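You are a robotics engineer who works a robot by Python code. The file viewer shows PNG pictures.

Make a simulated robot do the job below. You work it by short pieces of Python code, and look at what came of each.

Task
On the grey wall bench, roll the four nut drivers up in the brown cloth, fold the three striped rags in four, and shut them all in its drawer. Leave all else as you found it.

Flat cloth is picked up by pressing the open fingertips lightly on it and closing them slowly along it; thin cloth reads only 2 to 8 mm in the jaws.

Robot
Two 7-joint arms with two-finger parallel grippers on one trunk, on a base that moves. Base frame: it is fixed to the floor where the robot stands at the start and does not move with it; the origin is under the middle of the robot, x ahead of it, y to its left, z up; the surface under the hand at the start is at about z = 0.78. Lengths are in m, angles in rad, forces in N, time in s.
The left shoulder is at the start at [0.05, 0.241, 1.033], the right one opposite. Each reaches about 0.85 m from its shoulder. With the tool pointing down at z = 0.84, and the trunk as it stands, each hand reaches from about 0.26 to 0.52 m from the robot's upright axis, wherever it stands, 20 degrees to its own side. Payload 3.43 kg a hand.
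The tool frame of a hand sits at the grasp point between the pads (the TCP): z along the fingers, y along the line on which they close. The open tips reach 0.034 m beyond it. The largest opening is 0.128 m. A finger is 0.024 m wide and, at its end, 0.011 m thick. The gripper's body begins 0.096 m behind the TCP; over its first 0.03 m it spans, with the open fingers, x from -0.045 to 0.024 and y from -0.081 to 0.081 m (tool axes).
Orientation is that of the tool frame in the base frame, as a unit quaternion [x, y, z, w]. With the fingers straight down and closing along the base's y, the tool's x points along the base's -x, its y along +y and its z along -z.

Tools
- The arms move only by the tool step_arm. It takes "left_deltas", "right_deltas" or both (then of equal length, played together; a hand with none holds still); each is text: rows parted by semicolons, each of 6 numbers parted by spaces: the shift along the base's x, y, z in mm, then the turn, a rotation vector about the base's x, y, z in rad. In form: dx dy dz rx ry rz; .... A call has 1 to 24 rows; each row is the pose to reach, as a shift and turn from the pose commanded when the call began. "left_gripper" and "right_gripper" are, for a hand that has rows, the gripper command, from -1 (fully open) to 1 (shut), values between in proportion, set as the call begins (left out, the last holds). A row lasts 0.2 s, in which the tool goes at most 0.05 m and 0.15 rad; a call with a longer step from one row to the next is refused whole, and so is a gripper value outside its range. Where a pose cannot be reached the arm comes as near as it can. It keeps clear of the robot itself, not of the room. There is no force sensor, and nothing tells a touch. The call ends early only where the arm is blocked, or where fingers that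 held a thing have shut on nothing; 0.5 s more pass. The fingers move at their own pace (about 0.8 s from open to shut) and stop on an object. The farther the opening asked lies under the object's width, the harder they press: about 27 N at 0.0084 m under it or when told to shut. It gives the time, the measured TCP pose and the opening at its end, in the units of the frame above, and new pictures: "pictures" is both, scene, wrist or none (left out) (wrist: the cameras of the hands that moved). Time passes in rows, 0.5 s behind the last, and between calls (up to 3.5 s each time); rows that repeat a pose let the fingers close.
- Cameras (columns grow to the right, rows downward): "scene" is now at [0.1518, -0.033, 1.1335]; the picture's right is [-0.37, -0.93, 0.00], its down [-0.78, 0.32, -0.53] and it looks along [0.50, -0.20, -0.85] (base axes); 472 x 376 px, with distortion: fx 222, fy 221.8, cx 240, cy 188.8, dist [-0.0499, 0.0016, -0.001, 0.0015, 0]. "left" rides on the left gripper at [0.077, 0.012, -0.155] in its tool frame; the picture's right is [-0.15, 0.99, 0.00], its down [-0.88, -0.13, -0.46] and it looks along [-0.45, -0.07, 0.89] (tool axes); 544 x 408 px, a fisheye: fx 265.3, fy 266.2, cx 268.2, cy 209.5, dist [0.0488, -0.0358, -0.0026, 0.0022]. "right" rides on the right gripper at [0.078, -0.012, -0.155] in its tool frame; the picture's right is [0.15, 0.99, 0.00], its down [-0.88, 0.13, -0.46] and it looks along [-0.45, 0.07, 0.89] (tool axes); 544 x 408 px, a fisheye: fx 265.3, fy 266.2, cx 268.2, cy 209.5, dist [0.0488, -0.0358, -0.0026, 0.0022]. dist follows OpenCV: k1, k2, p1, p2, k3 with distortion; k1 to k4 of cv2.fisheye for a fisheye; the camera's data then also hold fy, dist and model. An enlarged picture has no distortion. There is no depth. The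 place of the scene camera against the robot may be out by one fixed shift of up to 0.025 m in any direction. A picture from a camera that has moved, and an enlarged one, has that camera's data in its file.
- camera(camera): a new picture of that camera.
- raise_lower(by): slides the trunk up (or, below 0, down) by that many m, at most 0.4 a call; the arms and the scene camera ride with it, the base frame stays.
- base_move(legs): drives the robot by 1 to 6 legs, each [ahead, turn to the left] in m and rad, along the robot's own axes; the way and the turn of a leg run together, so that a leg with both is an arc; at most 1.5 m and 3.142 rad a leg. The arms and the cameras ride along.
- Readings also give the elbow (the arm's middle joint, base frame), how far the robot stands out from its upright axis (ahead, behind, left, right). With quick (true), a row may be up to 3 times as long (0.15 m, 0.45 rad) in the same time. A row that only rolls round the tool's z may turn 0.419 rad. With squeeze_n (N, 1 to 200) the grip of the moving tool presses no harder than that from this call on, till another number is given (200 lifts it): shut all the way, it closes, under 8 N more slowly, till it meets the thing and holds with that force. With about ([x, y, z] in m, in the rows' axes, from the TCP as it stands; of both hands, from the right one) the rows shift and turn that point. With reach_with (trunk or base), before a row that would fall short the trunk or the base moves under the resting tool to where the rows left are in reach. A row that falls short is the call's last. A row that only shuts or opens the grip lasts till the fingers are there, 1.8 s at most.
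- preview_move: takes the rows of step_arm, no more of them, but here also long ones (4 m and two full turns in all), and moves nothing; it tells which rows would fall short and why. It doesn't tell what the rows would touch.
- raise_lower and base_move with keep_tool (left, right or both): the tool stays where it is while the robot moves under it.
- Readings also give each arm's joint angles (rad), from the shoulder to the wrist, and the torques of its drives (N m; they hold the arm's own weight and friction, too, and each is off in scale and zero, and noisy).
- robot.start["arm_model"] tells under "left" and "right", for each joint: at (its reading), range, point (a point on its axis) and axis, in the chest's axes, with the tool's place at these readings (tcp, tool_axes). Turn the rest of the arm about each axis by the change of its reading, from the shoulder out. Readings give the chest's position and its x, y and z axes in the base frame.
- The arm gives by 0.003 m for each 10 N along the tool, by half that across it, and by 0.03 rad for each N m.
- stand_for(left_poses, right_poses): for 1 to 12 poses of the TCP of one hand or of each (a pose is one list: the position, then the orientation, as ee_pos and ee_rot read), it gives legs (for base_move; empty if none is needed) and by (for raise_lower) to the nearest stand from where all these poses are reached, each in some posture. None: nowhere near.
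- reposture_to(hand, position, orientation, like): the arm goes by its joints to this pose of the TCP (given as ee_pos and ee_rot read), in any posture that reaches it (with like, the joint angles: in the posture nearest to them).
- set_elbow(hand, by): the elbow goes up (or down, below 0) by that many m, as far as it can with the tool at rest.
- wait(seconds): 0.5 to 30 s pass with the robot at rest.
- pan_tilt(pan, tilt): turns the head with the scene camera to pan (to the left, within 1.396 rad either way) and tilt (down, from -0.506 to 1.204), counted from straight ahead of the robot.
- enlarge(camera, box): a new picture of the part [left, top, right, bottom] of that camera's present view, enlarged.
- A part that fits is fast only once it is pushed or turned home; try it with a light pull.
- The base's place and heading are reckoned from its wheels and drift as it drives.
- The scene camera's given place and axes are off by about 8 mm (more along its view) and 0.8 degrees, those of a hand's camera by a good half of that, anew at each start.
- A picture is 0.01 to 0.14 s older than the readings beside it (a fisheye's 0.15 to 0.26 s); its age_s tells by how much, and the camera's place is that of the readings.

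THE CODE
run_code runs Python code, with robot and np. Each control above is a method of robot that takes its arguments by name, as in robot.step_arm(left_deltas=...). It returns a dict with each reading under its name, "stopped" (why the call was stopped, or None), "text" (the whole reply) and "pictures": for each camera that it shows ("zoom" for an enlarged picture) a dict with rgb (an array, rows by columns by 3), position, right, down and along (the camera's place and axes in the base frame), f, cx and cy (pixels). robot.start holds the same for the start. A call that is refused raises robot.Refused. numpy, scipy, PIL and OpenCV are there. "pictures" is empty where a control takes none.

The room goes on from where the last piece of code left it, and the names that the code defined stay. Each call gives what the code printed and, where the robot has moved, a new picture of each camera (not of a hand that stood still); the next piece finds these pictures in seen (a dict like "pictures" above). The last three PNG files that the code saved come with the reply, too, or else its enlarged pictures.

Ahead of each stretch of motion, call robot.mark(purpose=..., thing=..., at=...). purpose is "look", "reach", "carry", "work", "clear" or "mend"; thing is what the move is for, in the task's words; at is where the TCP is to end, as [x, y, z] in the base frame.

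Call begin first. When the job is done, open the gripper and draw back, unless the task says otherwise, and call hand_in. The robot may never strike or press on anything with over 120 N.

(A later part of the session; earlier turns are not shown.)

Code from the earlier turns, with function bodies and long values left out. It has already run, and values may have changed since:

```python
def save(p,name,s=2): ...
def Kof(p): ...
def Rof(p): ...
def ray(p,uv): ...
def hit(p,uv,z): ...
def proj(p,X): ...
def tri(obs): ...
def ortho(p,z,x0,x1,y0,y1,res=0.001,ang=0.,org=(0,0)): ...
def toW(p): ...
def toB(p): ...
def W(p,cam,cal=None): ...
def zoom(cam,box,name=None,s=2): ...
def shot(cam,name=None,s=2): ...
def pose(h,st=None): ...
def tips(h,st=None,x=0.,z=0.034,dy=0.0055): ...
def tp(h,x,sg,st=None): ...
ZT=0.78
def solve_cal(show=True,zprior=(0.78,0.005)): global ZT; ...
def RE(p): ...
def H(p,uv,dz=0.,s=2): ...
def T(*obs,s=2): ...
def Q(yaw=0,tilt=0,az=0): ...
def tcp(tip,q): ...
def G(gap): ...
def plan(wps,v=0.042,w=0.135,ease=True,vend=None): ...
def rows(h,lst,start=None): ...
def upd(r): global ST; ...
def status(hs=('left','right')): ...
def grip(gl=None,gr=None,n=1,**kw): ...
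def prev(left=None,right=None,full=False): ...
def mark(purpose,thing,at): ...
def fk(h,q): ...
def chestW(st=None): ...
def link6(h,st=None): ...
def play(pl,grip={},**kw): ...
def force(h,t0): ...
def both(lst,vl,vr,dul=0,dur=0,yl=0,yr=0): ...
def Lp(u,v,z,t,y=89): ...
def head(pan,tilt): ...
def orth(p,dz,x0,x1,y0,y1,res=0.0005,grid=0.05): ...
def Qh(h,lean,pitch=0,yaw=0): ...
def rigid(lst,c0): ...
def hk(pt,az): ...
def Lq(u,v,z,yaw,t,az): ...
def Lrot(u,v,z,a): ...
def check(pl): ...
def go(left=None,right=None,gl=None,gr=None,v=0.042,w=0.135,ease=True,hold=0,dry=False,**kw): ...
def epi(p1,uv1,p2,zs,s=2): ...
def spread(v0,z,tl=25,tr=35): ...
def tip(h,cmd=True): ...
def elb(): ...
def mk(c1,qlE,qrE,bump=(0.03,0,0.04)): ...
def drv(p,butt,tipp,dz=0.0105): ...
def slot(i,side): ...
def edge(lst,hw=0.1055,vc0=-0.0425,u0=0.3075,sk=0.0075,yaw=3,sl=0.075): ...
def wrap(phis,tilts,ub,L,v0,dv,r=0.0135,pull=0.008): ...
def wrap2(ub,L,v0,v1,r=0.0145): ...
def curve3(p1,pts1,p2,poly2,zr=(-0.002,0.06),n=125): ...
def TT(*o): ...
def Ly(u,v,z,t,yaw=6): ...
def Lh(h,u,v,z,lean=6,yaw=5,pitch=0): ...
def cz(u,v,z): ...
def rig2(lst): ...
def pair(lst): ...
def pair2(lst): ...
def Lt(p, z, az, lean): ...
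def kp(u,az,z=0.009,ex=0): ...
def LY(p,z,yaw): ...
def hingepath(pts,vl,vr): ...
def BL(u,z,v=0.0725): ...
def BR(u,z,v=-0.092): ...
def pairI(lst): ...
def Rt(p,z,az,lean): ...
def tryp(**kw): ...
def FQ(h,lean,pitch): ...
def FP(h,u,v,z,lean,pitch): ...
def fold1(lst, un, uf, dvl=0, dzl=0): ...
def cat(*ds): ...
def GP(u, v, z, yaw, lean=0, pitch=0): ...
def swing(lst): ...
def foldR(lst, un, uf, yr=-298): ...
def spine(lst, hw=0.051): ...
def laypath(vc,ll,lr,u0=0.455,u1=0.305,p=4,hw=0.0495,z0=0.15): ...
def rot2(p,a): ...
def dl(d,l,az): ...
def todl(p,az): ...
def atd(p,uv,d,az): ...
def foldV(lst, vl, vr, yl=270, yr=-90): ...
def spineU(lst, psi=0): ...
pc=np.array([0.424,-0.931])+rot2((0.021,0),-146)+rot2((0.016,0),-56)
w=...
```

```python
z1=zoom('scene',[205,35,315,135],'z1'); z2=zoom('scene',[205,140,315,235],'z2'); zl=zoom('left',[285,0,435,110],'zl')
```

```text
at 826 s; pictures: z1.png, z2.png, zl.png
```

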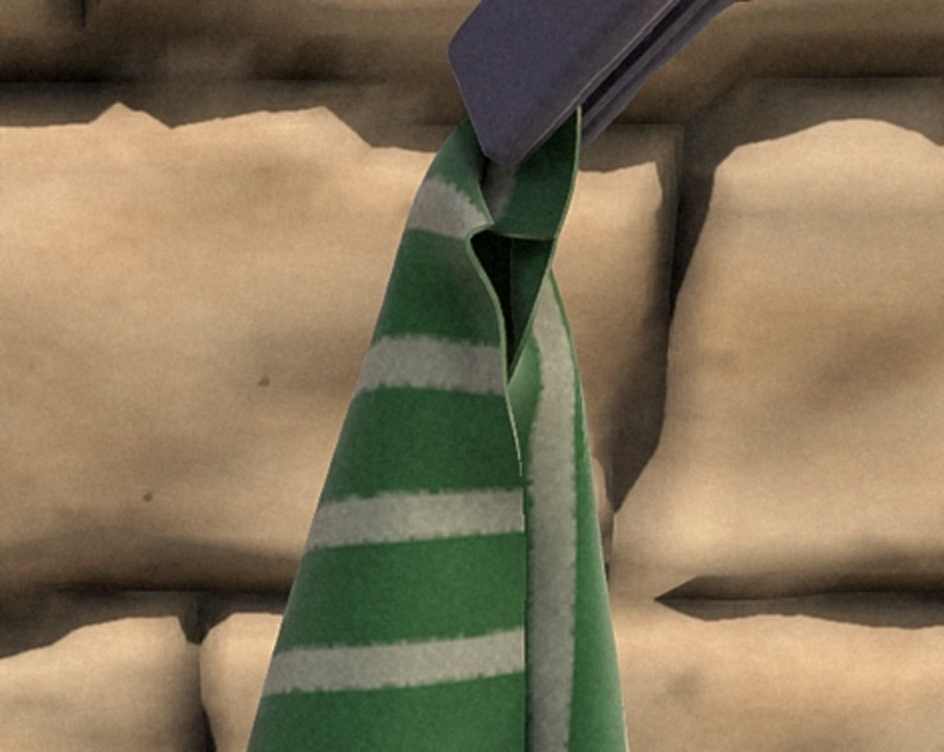

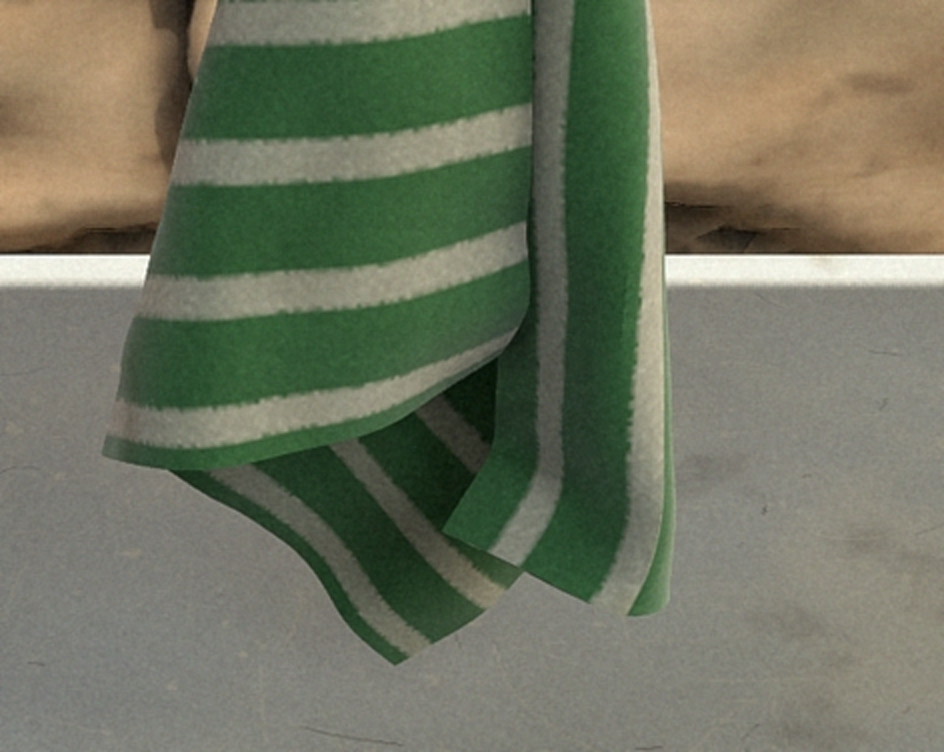

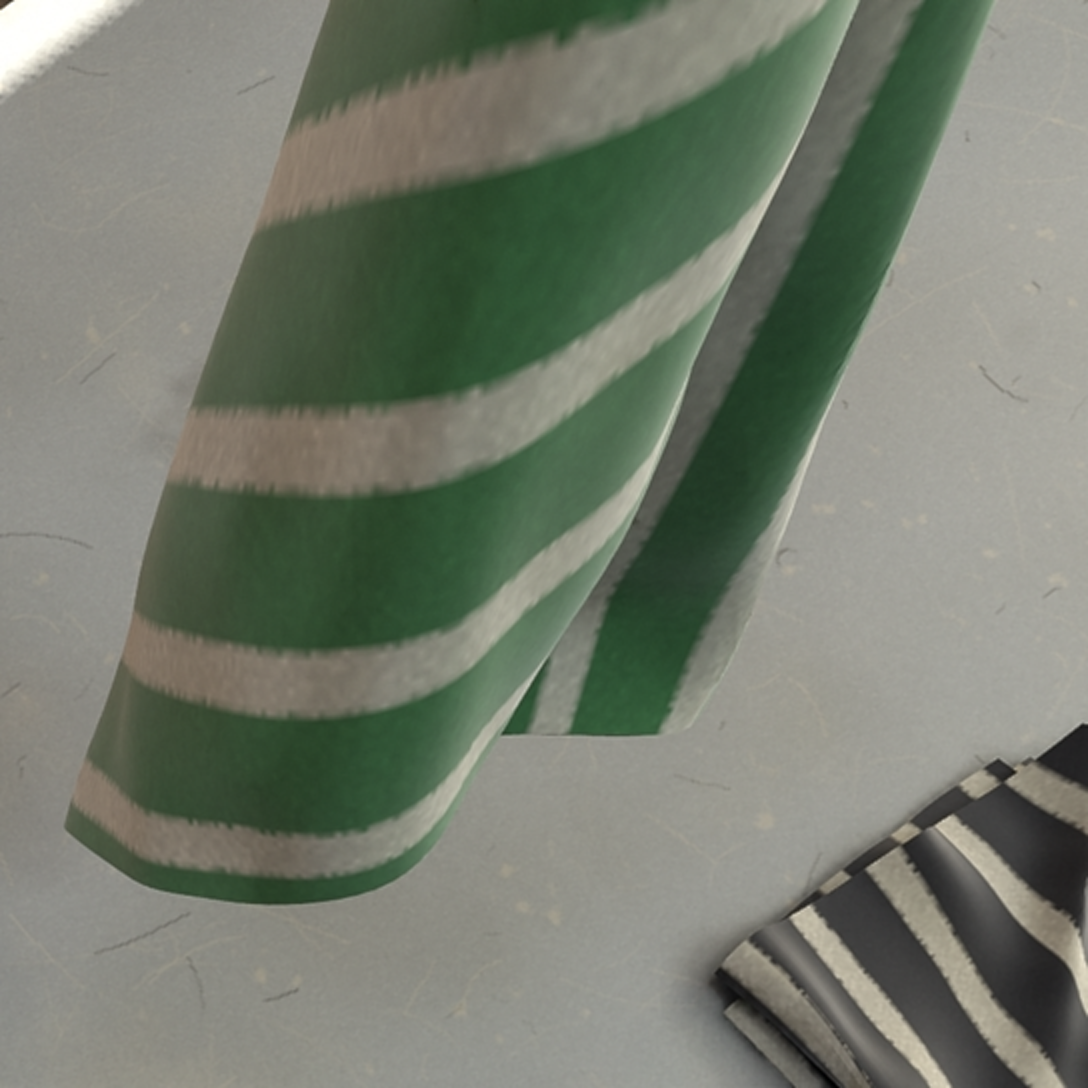

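```python
for nm,a,b in (('s1a',(490,552),(531,734)),('s1b',(525,568),(573,734)),('s2a',(589,603),(659,735)),('E1 left',(104,452),(66,828))):
    print(nm,TT((z2,a),(zl,b)))
curve3(z2,[(200,470),(280,455),(380,428),(450,385)],zl,[(66,828),(140,886),(280,903),(400,875),(460,810),(510,720)],zr=(0.12,0.26))
for z in (0.135,0.14,0.145,0.15): print(z,H(z2,(445,532),z))
for z in (0.08,0.09,0.10): print(z,H(z2,(396,663),z))
```

```text
s1a (array([ 0.5114, -0.0561,  0.1363]), array([1.7, 1.7]))
s1b (array([ 0.5061, -0.0642,  0.1351]), array([1.9, 1.9]))
s2a (array([ 0.494 , -0.0786,  0.1341]), array([1.6, 1.6]))
E1 left (array([0.5551, 0.0419, 0.1405]), array([1.8, 1.8]))
(200, 470) [0.489  0.0122 0.1787] px 1.0 sens 8.3 px/mm
(280, 455) [ 0.4932 -0.0058  0.1798] px 3.4 sens 9.0 px/mm
(380, 428) [ 0.5075 -0.029   0.1776] px 64.3 sens 9.0 px/mm
(450, 385) [ 0.5245 -0.0465  0.1787] px 185.9 sens 7.7 px/mm
0.135 [[ 0.5237 -0.0467  0.9136]]
0.14 [[ 0.517  -0.0461  0.9186]]
0.145 [[ 0.5103 -0.0455  0.9236]]
0.15 [[ 0.5037 -0.0449  0.9286]]
0.08 [[ 0.5367 -0.0358  0.8586]]
0.09 [[ 0.5252 -0.0352  0.8686]]
0.1 [[ 0.5137 -0.0345  0.8786]]
at 826 s; pictures: none, as the robot has not moved
```

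```python
w=[Lt((0.475,0.11),0.165,-60,65),Lt((0.497,0.035),0.146,-80,86)]
print(tryp(left=w+[Lt((0.513,-0.062),0.146,-80,86)],v=0.03))
mark('reach','green striped rag',(0.507,-0.029,ZT+0.148))
go(left=w,gl=0.03,v=0.03,w=0.11)
status(); elb()
z2=zoom('scene',[205,140,315,235],'z2'); zl=zoom('left',[170,50,370,250],'zl')
```

```text
OK
left pos [0.4915 0.069  0.9274] err mm [0.4 0.6 0.4] rot err 0.003 gap 0.0299 q [1.129, 0.915, -1.239, 1.651, -0.365, 0.709, -1.494]
right pos [ 0.5181 -0.0684  1.2075] err mm [-0.5 -0.5 -0.6] rot err 0.004 gap 0.0022 q [2.187, 0.641, -1.403, 1.522, -1.37, 1.183, 0.349]
t 829.2 chest z 1.0312
elbows [0.2077 0.477  0.95  ] [ 0.232  -0.4085  1.184 ]
at 829 s; pictures: scene, left, z2.png, zl.png
```

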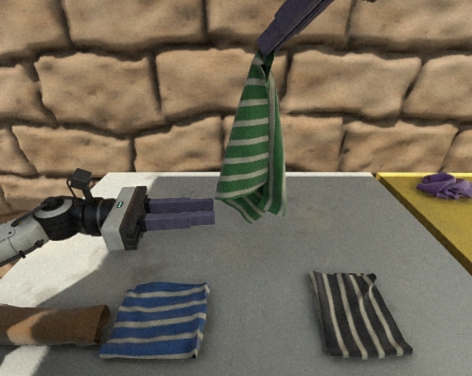

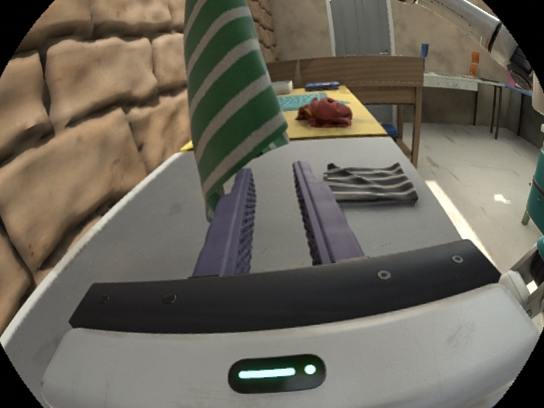

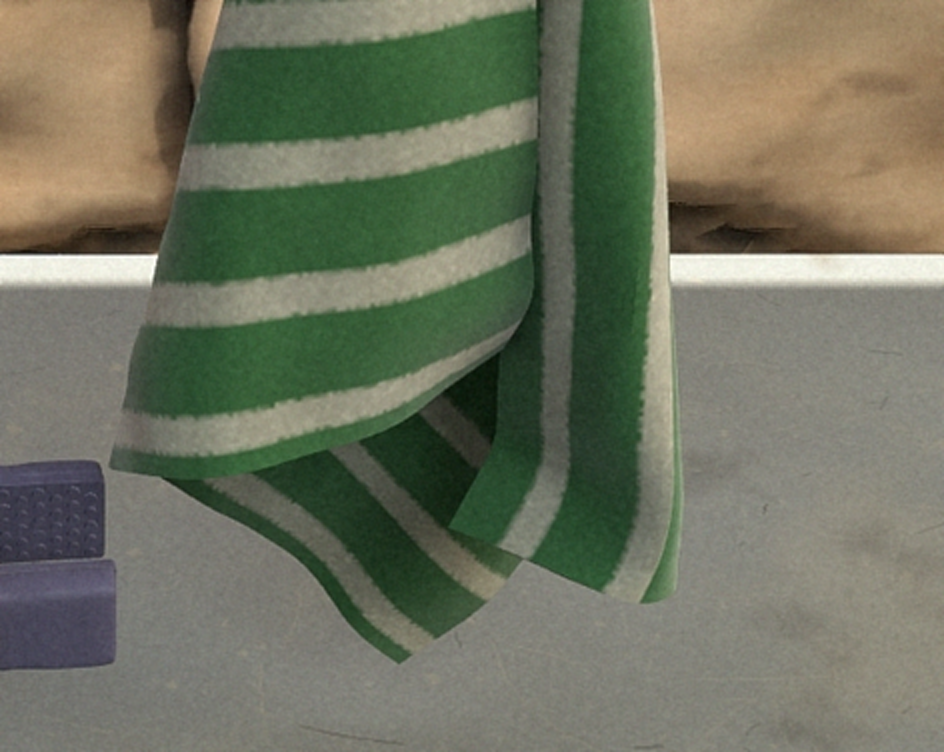

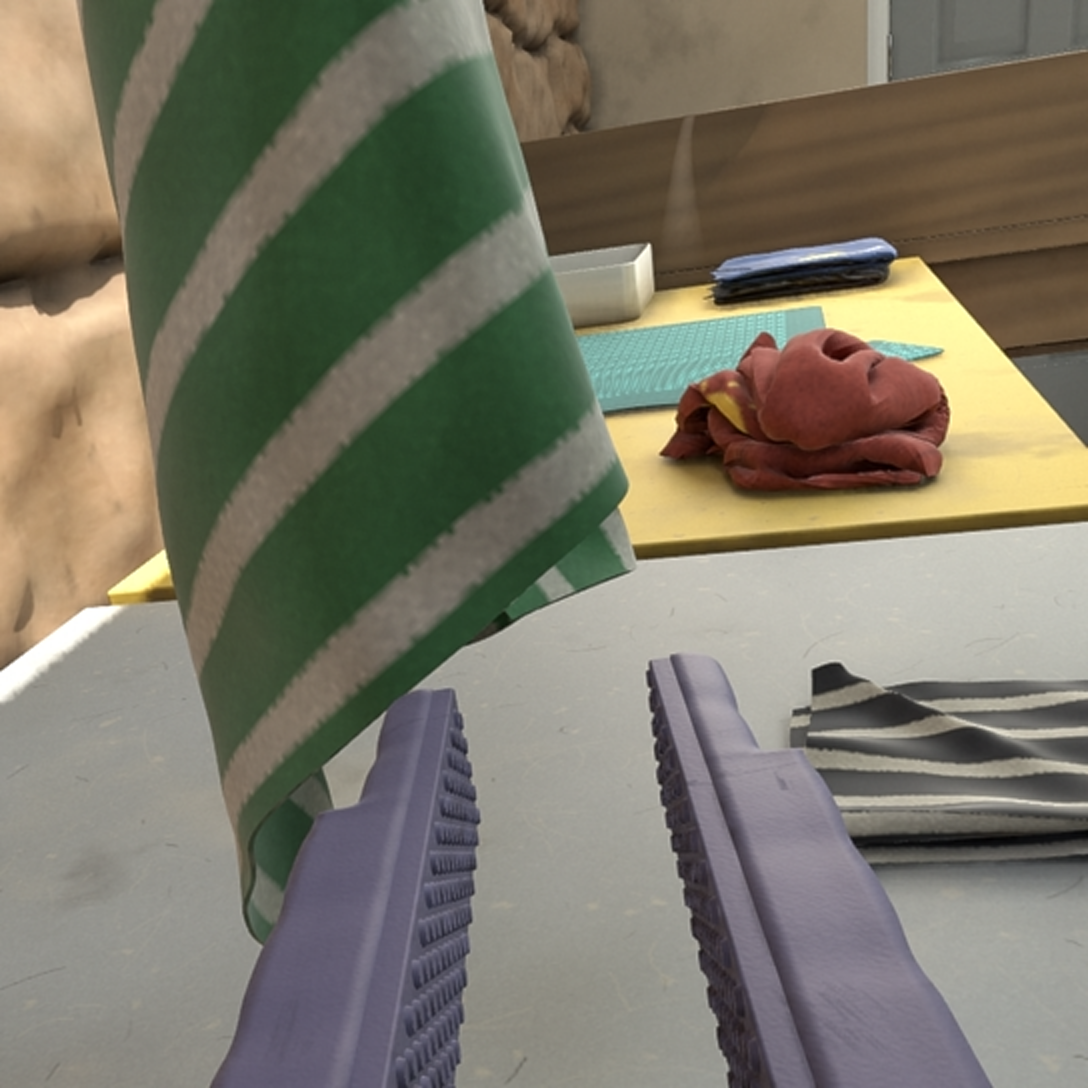

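```python
for nm,a,b in (('C',(448,527),(511,620)),('s1a',(497,547),(550,601)),('s1b',(530,559),(573,592)),('s2a',(604,593),(627,572)),('D',(400,662),(262,945))):
    print(nm,TT((z2,a),(zl,b)))
curve3(z2,[(115,468),(160,474),(220,475),(280,462),(350,440)],zl,[(250,850),(300,782),(390,708),(480,632),(560,565),(628,492)],zr=(0.12,0.24))
z3=zoom('scene',[205,140,315,235],'z3')
```

```text
C (array([ 0.5226, -0.0473,  0.1365]), array([0.4, 0.4]))
s1a (array([ 0.5152, -0.0591,  0.1359]), array([0.2, 0.2]))
s1b (array([ 0.511 , -0.067 ,  0.1351]), array([0.4, 0.4]))
s2a (array([ 0.4998, -0.0839,  0.1333]), array([0.3, 0.3]))
D (array([ 0.5987, -0.0421,  0.0414]), array([11.8, 11.8]))
(115, 468) [0.5434 0.039  0.1413] px 1.2 sens 8.3 px/mm
(160, 474) [0.5475 0.0277 0.1365] px 0.5 sens 7.8 px/mm
(220, 475) [0.5566 0.0124 0.1297] px 9.6 sens 7.3 px/mm
(280, 462) [ 0.5669 -0.0038  0.1268] px 36.9 sens 6.6 px/mm
(350, 440) [ 0.5806 -0.0236  0.1248] px 74.4 sens 5.8 px/mm
at 829 s; pictures: z3.png
```

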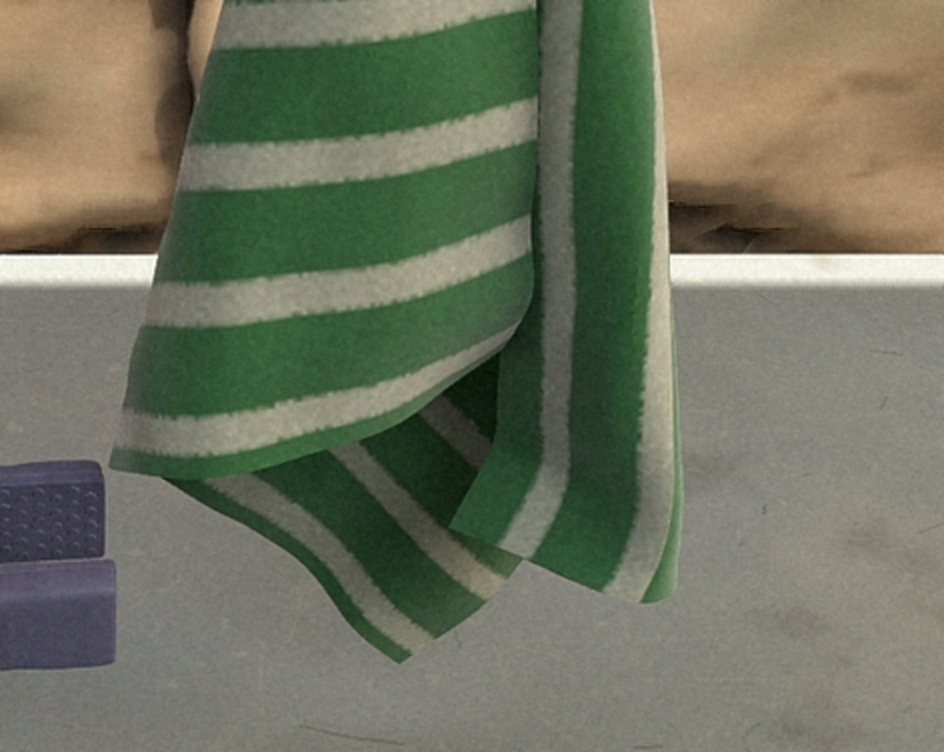

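```python
w=[Lt(dl(0.085,0.488,-78),0.137,-78,89),Lt(dl(0.145,0.4935,-78),0.138,-78,89),Lt(dl(0.179,0.4935,-78),0.140,-78,89)]
print(tryp(left=w,v=0.02))
go(left=w,gl=0.038,v=[0.012,0.018,0.012])
status(['left']); elb()
z2=zoom('scene',[205,140,315,235],'z2'); zl=zoom('left',[190,90,350,250],'zl')
```

```text
OK
left pos [ 0.5133 -0.039   0.9191] err mm [ 0.4  0.3 -0.1] rot err 0.006 gap 0.0378 q [1.145, 0.639, -1.3, 1.574, -0.4, 0.475, -1.508]
t 831.7 chest z 1.0309
elbows [0.2599 0.4121 0.928 ] [ 0.232  -0.4085  1.184 ]
at 833 s; pictures: scene, left, z2.png, zl.png
```

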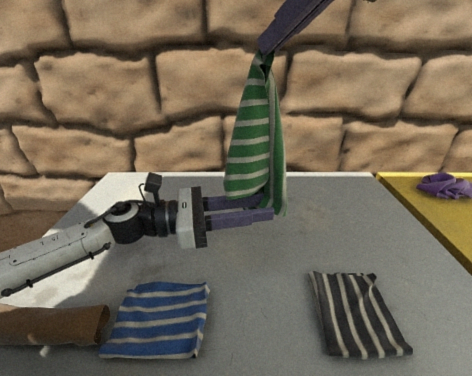

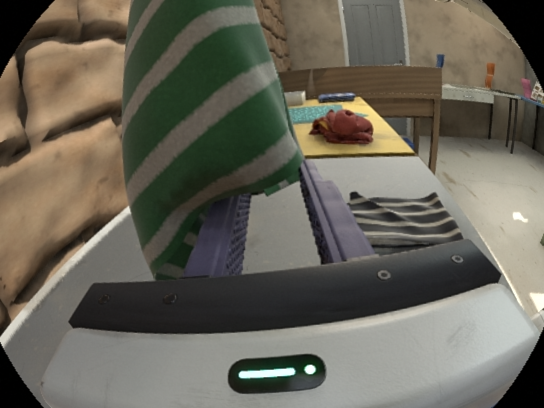

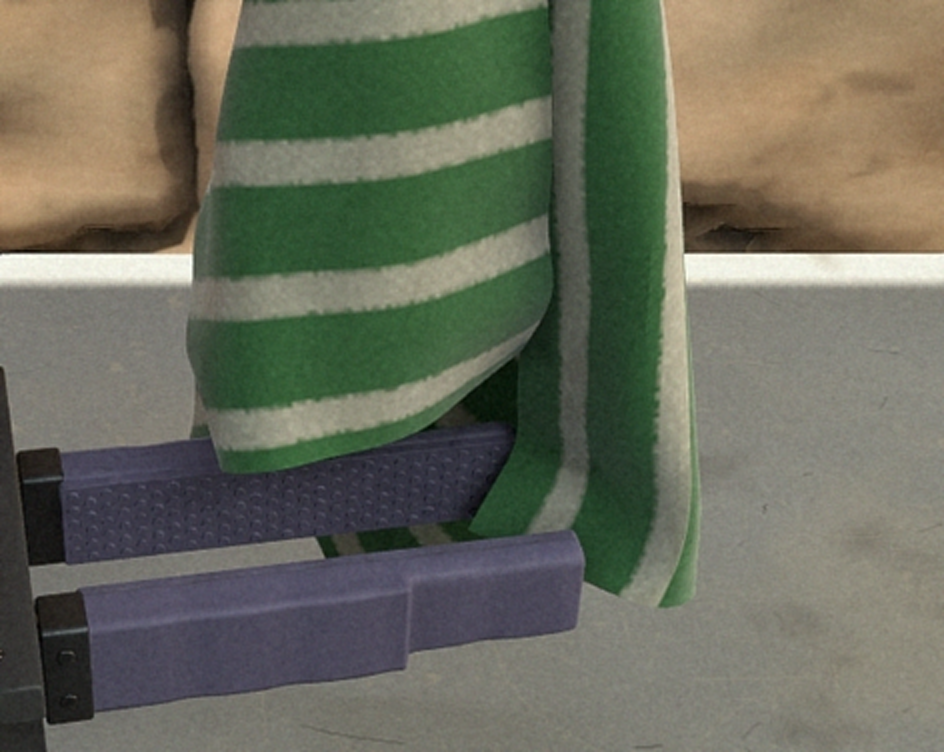

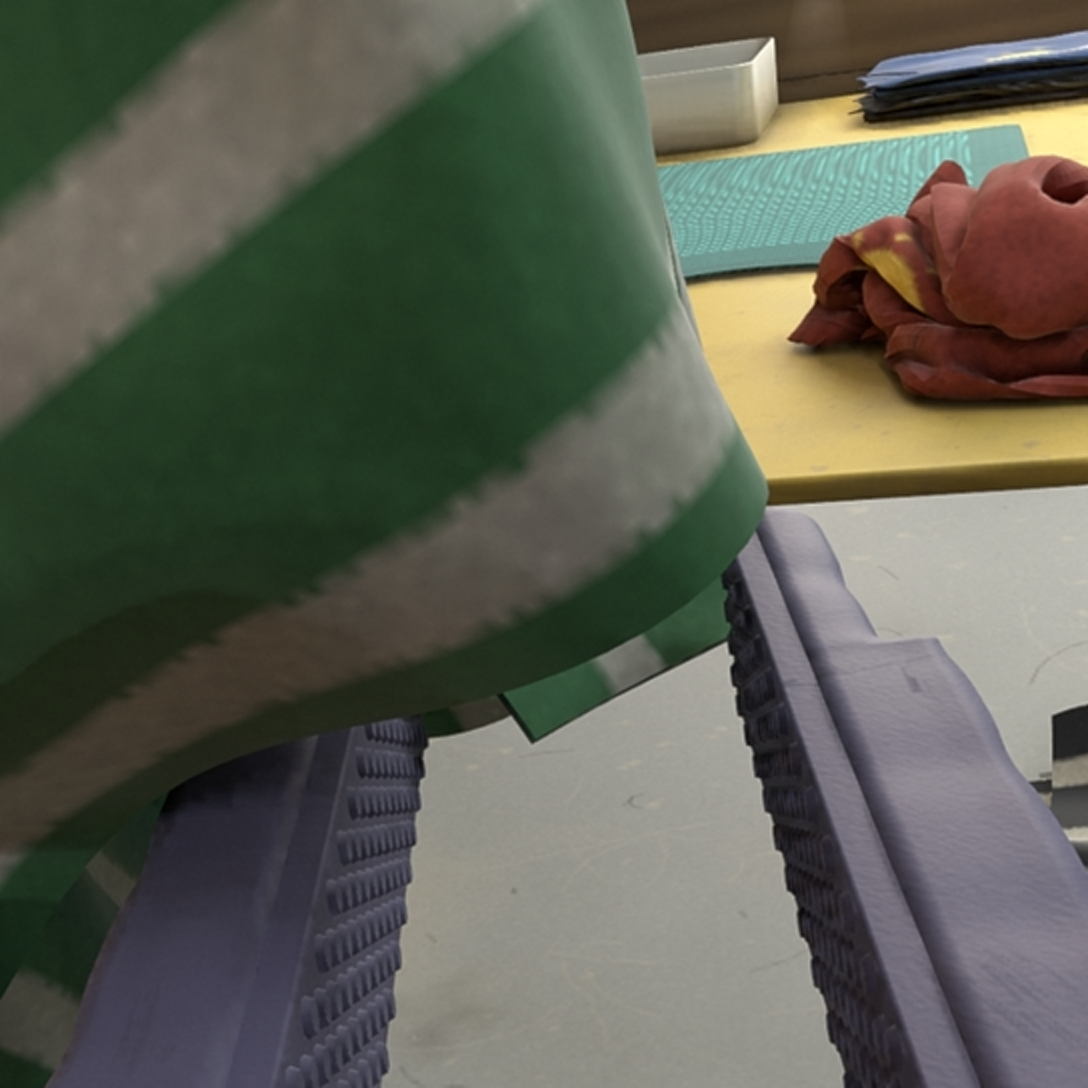

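```python
c,e=TT((z2,(470,527)),(zl,(533,742)));print(c,e,todl(c,-78))
c,e=TT((z2,(565,550)),(zl,(665,672)));print(c,e,todl(c,-78))
curve3(z2,[(230,471),(270,471),(320,461)],zl,[(165,793),(260,750),(420,714),(520,690),(620,645),(720,572),(768,500)],zr=(0.14,0.2))
```

```text
[ 0.5226 -0.0526  0.1347] [1.8 1.8] [0.1601 0.5002 0.1347]
[ 0.5115 -0.0751  0.1338] [3.3 3.3] [0.1798 0.4847 0.1338]
(230, 471) [0.5045 0.0064 0.1671] px 0.7 sens 15.6 px/mm
(270, 471) [ 0.5121 -0.0028  0.1618] px 1.1 sens 14.3 px/mm
(320, 461) [ 0.5275 -0.0149  0.154 ] px 2.1 sens 12.0 px/mm
at 833 s; pictures: none, as the robot has not moved
```

```python
mark('work','green striped rag',(0.513,-0.042,ZT+0.14))
go(left=[Lt(dl(0.181,0.4935,-78),0.1405,-78,91)],v=0.008,gl=0,hold=5)
status(['left']); elb()
z2=zoom('scene',[205,140,315,235],'z2'); zl=zoom('left',[190,90,350,250],'zl')
```

```text
left pos [ 0.5131 -0.0408  0.918 ] err mm [-0.2  0.4 -0.5] rot err 0.004 gap 0.0018 q [1.096, 0.621, -1.255, 1.562, -0.386, 0.485, -1.555]
t 834.1 chest z 1.031
elbows [0.2569 0.4087 0.916 ] [ 0.232  -0.4085  1.184 ]
at 835 s; pictures: scene, left, z2.png, zl.png
```

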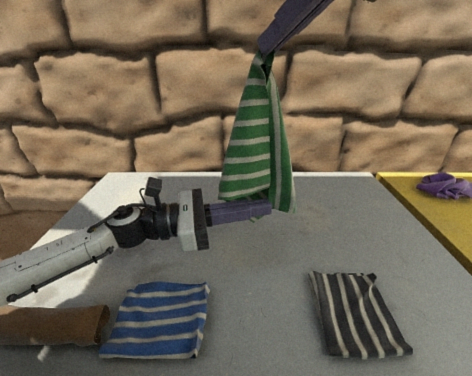

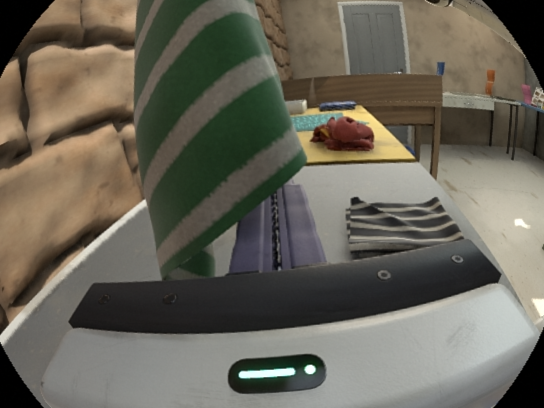

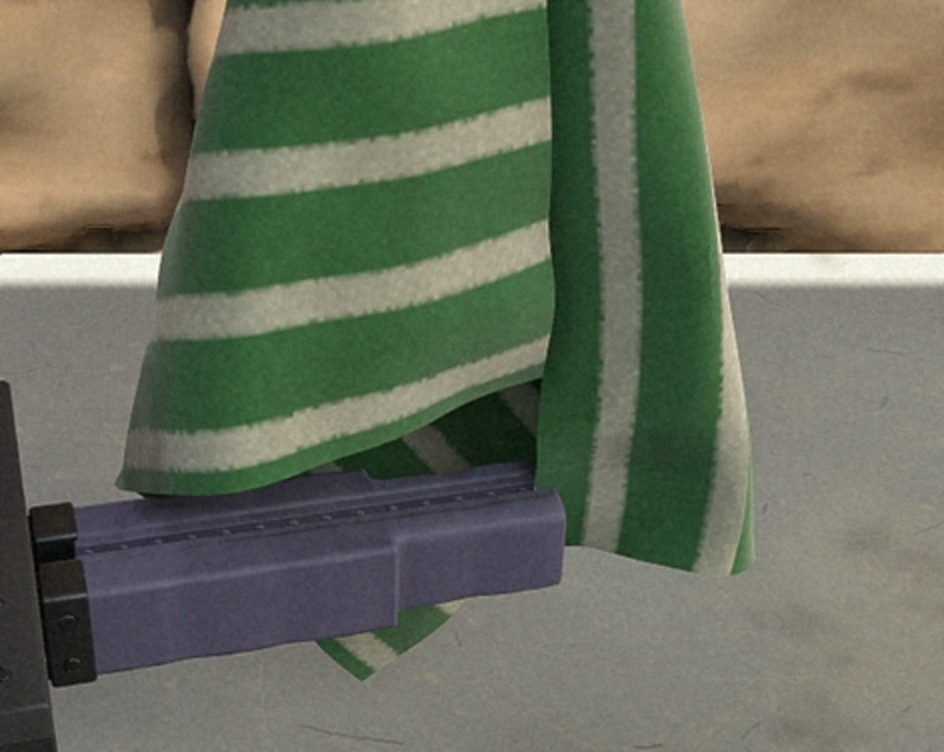

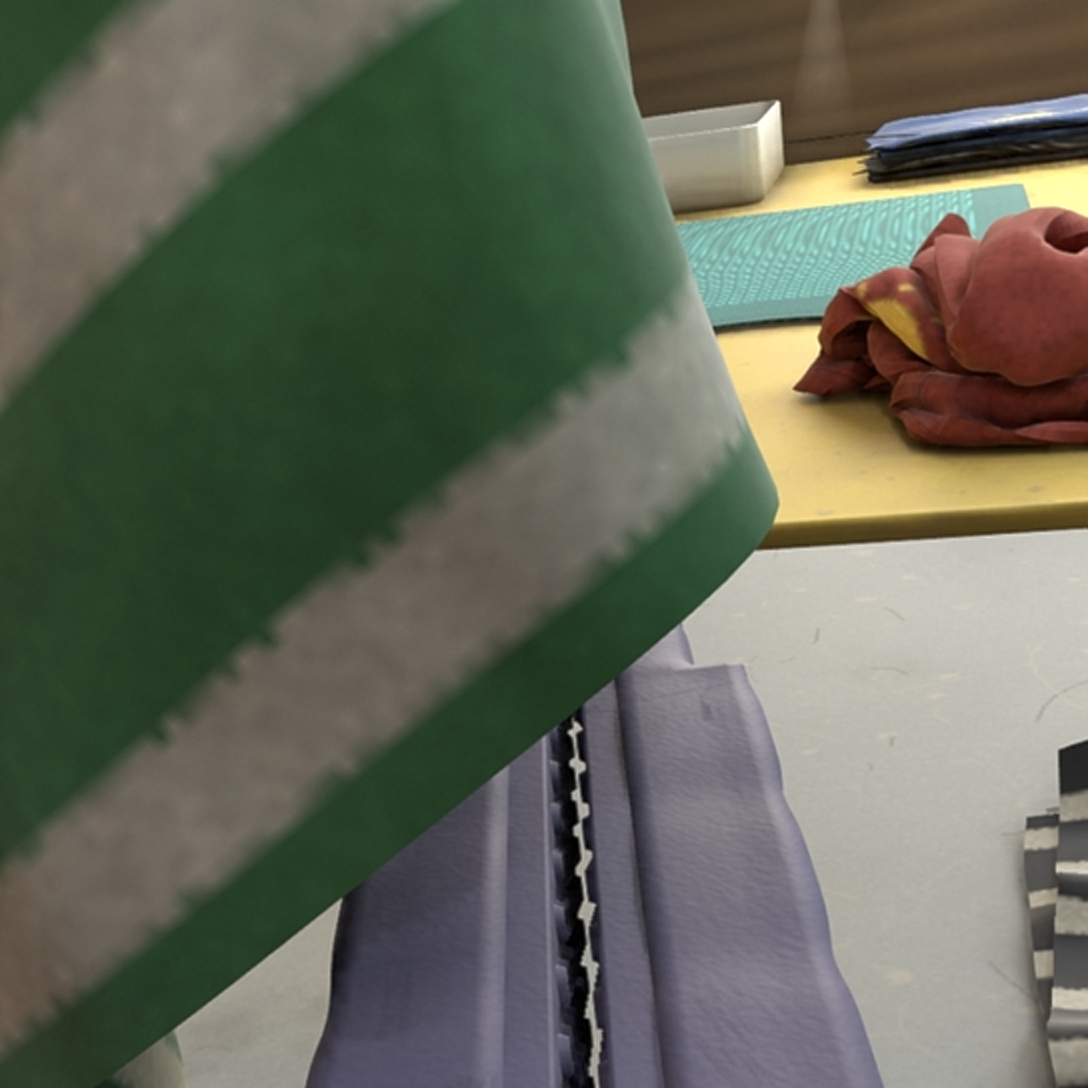

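```python
sp=dict(left=[Lt((0.47,-0.02),0.16,-70,80),GP(0.455,0.07,0.21,100,52,12)],right=[GP(0.535,-0.06,0.385,-190,-36,36),GP(0.51,-0.085,0.345,-240,-36,25)])
e=foldV([(0.465,0.295,16,18,-32)],0.145,-0.11,90,-270)
print(tryp(**cat(sp,e),v=0.04)[:300])
f=foldV([(0.46,0.25,14,14,-30),(0.54,0.18,22,10,-28),(0.625,0.125,30,8,-25),(0.57,0.11,28,8,-25),(0.47,0.012,28,8,-20)],0.145,-0.115,90,-270)
print(tryp(**cat(sp,e,f),v=0.08,w=0.3)[:300])
```

```text
OK
OK
at 835 s; pictures: scene
```

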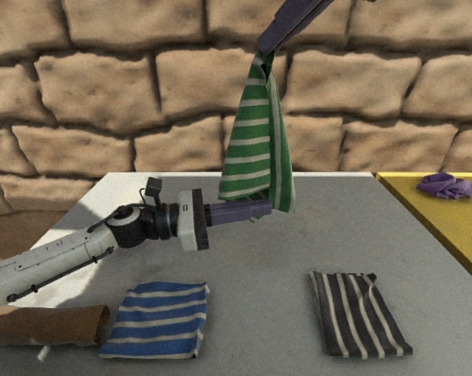

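```python
mark('work','green striped rag',(0.456,0.155,ZT+0.326))
go(**cat(sp,e),v=0.022,w=0.1)
status(); elb()
ps=shot('scene','s'); pl=shot('left','l'); pr=shot('right','r')
```

```text
left pos [0.4552 0.1558 1.105 ] err mm [-0.5  0.7  0.3] rot err 0.006 gap 0.0018 q [2.571, 0.637, -2.08, 1.517, -0.789, 1.368, -0.771]
right pos [ 0.4554 -0.1273  1.1009] err mm [-0.3 -0.  -0.4] rot err 0.006 gap 0.0022 q [2.239, 0.801, -1.642, 1.602, -0.958, 1.351, 2.546]
t 841.4 chest z 1.0316
elbows [0.1694 0.4132 1.245 ] [ 0.2029 -0.4478  1.173 ]
at 843 s; pictures: scene, right, left, s.png, l.png, r.png
```

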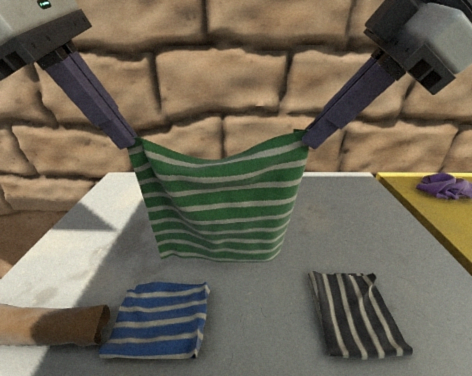

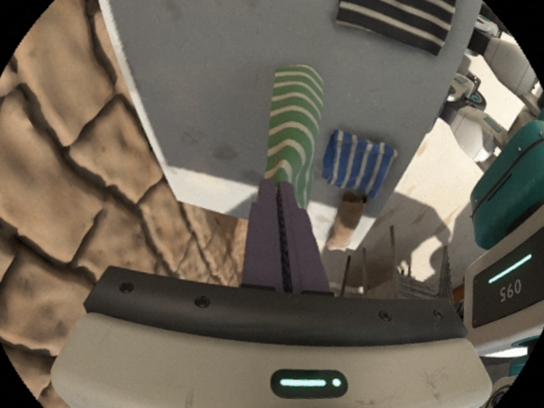

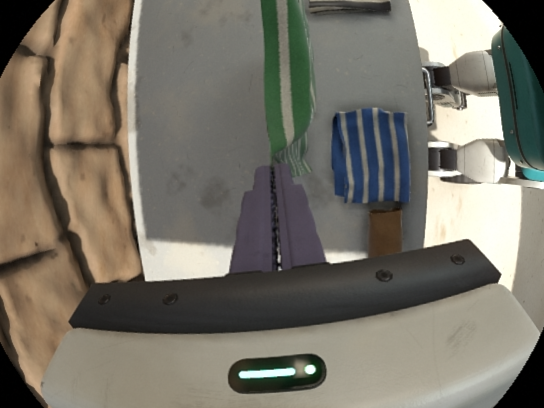

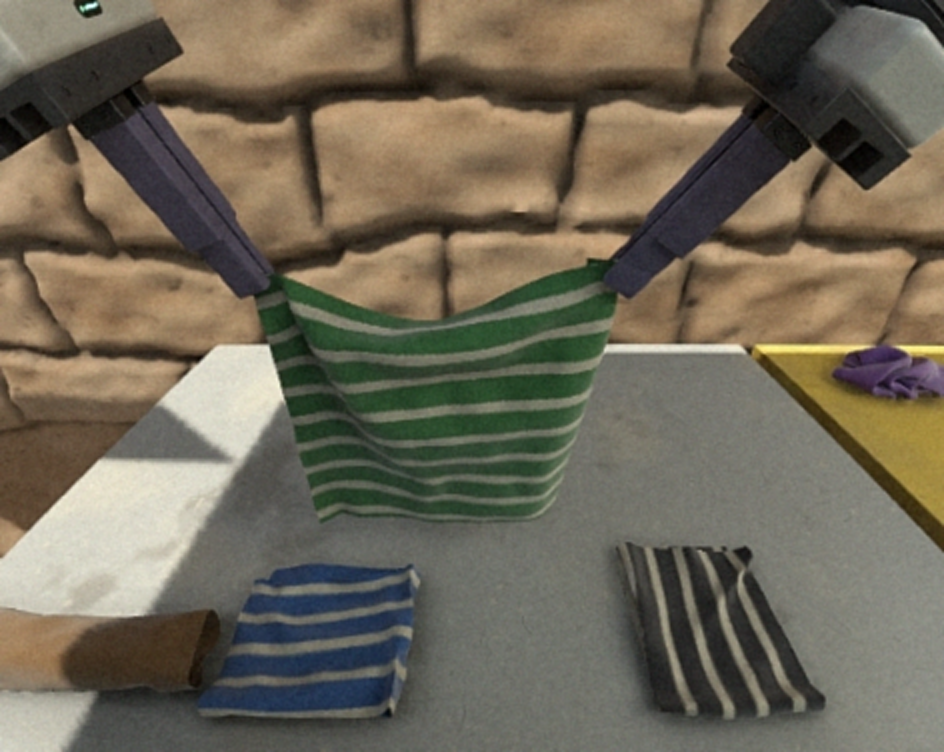

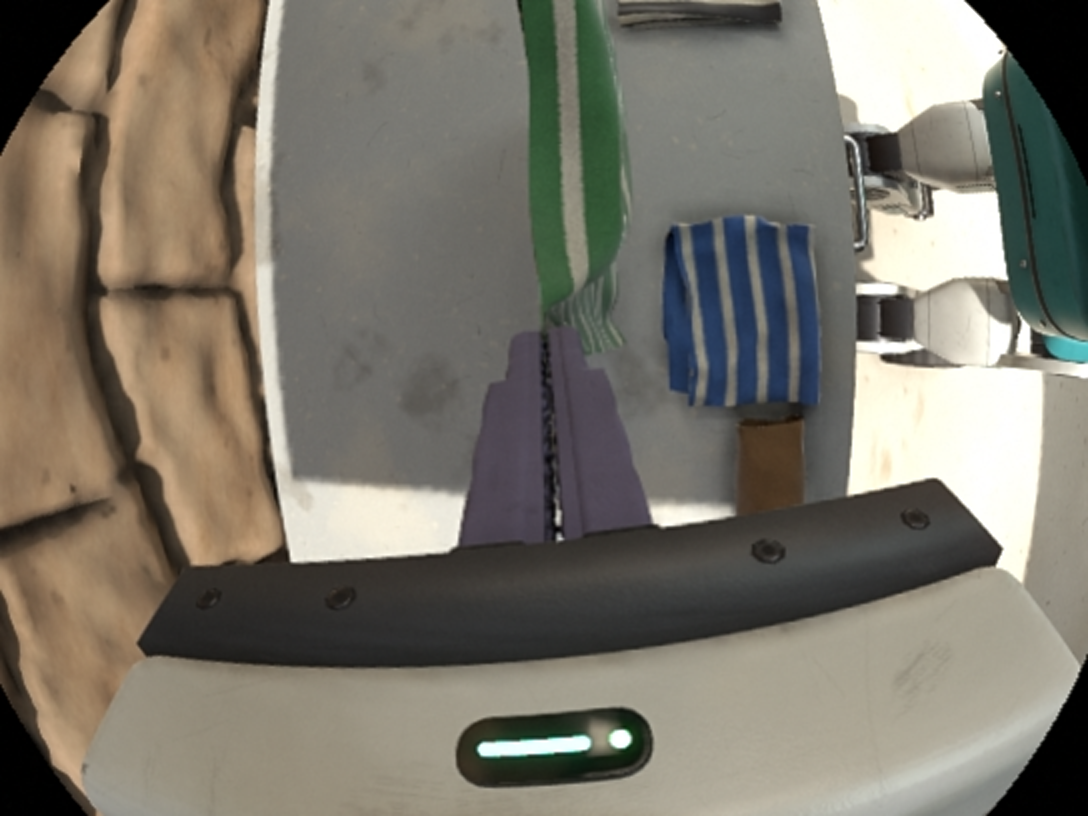

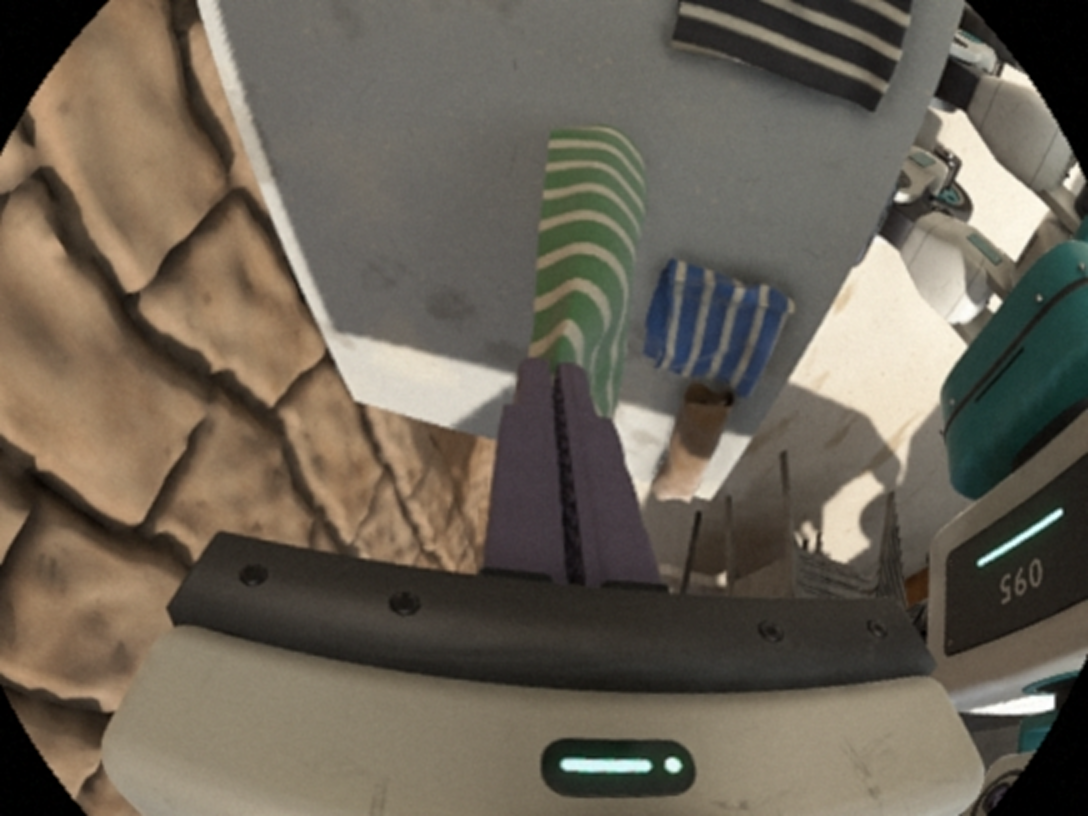

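```python
z1=zoom('scene',[115,110,325,280],'z1'); zr=zoom('right',[220,50,360,200],'zr'); z2=zoom('scene',[275,115,335,165],'z2')
print(TT((ps,(321,521)),(pl,(625,344))))
for z in (0.02,0.035,0.05): print(z,H(pr,(551,130),z),H(pr,(605,126),z),H(pr,(642,165),z),H(ps,(540,518),z))
```

```text
(array([0.473 , 0.1536, 0.0363]), array([0.3, 0.3]))
0.02 [[ 0.5465 -0.0743  0.7986]] [[ 0.5024 -0.0855  0.7986]] [[ 0.4695 -0.056   0.7986]] [[ 0.4909 -0.077   0.7986]]
0.035 [[ 0.5421 -0.0822  0.8136]] [[ 0.4997 -0.0929  0.8136]] [[ 0.4681 -0.0646  0.8136]] [[ 0.4782 -0.0745  0.8136]]
0.05 [[ 0.5377 -0.0901  0.8286]] [[ 0.497  -0.1004  0.8286]] [[ 0.4666 -0.0732  0.8286]] [[ 0.4655 -0.0721  0.8286]]
at 844 s; pictures: z1.png, zr.png, z2.png
```

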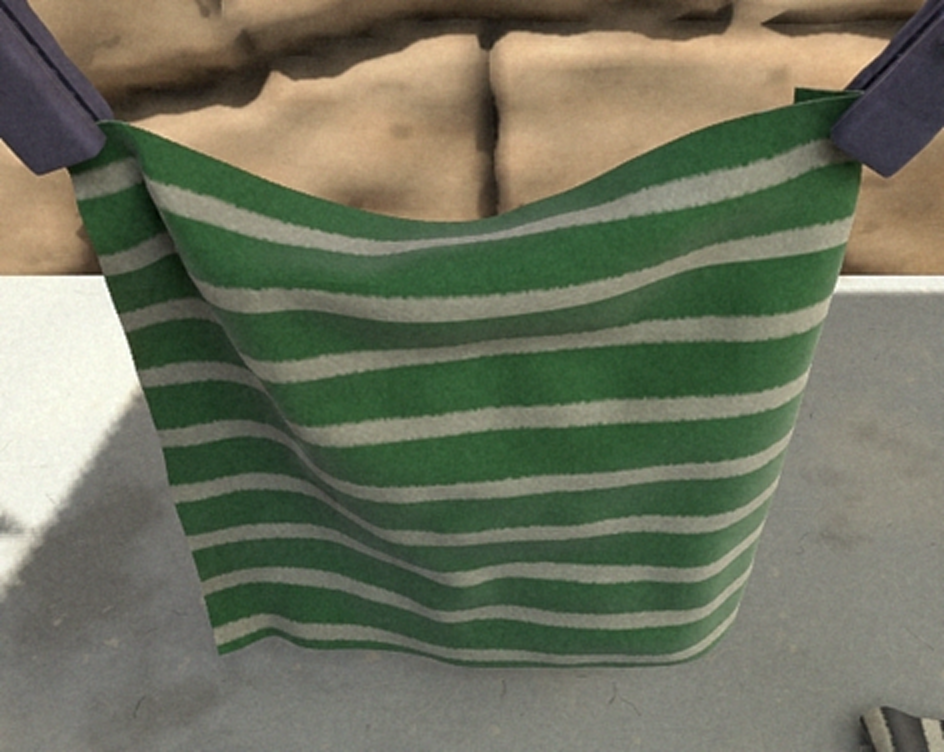

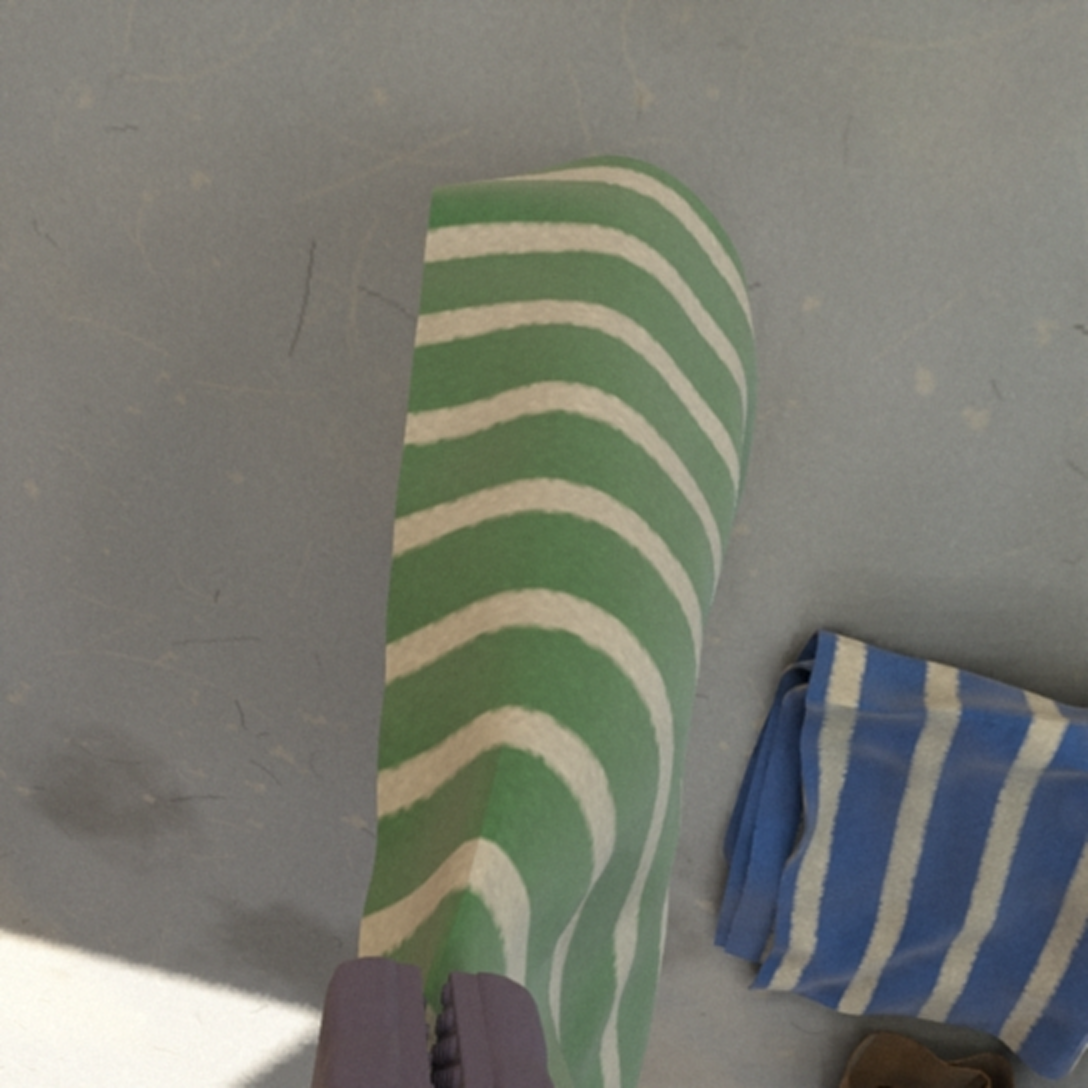

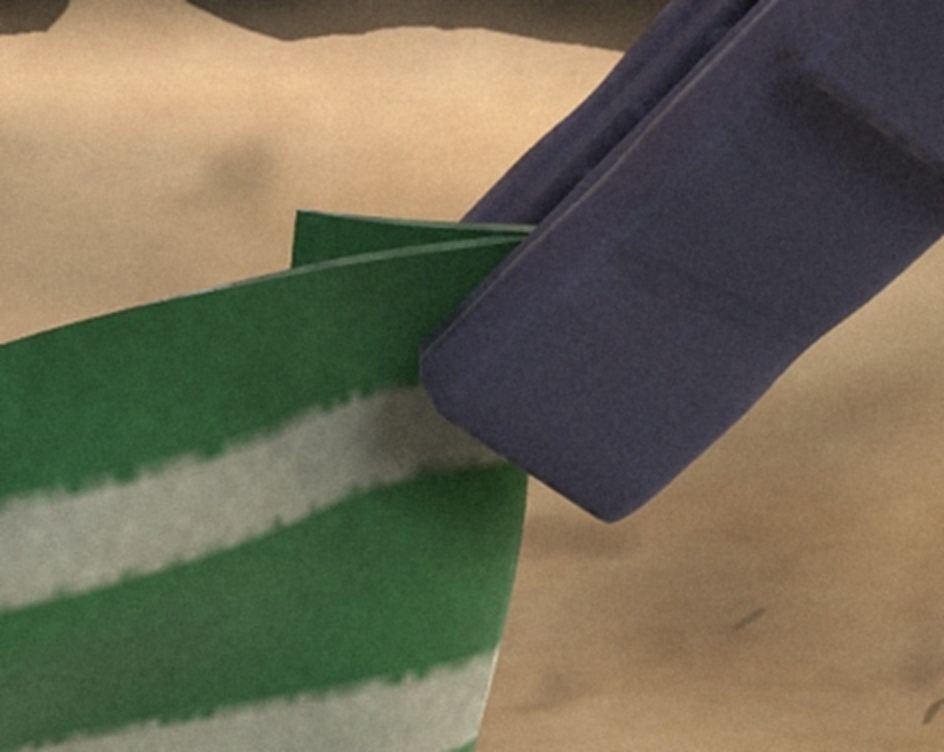

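```python
d=dict(left=[GP(0.455,0.138,0.28,90,8,14)],right=[GP(0.455,-0.137,0.28,-288,-12,14)])
print(tryp(**d,v=0.012))
go(**d,v=0.01,w=0.07)
status(); elb()
ps=shot('scene','s'); pr=shot('right','r')
```

```text
OK
left pos [0.447  0.1432 1.0907] err mm [ 0.2  0.6 -0.5] rot err 0.004 gap 0.0018 q [2.58, 0.517, -2.096, 1.513, -0.829, 1.438, -0.737]
right pos [ 0.447  -0.1446  1.0909] err mm [ 0.2 -0.8  0.1] rot err 0.004 gap 0.0022 q [2.353, 0.644, -1.756, 1.536, -1.025, 1.566, 2.833]
t 845.9 chest z 1.0316
elbows [0.1775 0.3809 1.262 ] [ 0.2086 -0.4096  1.212 ]
at 847 s; pictures: scene, right, left, s.png, r.png
```

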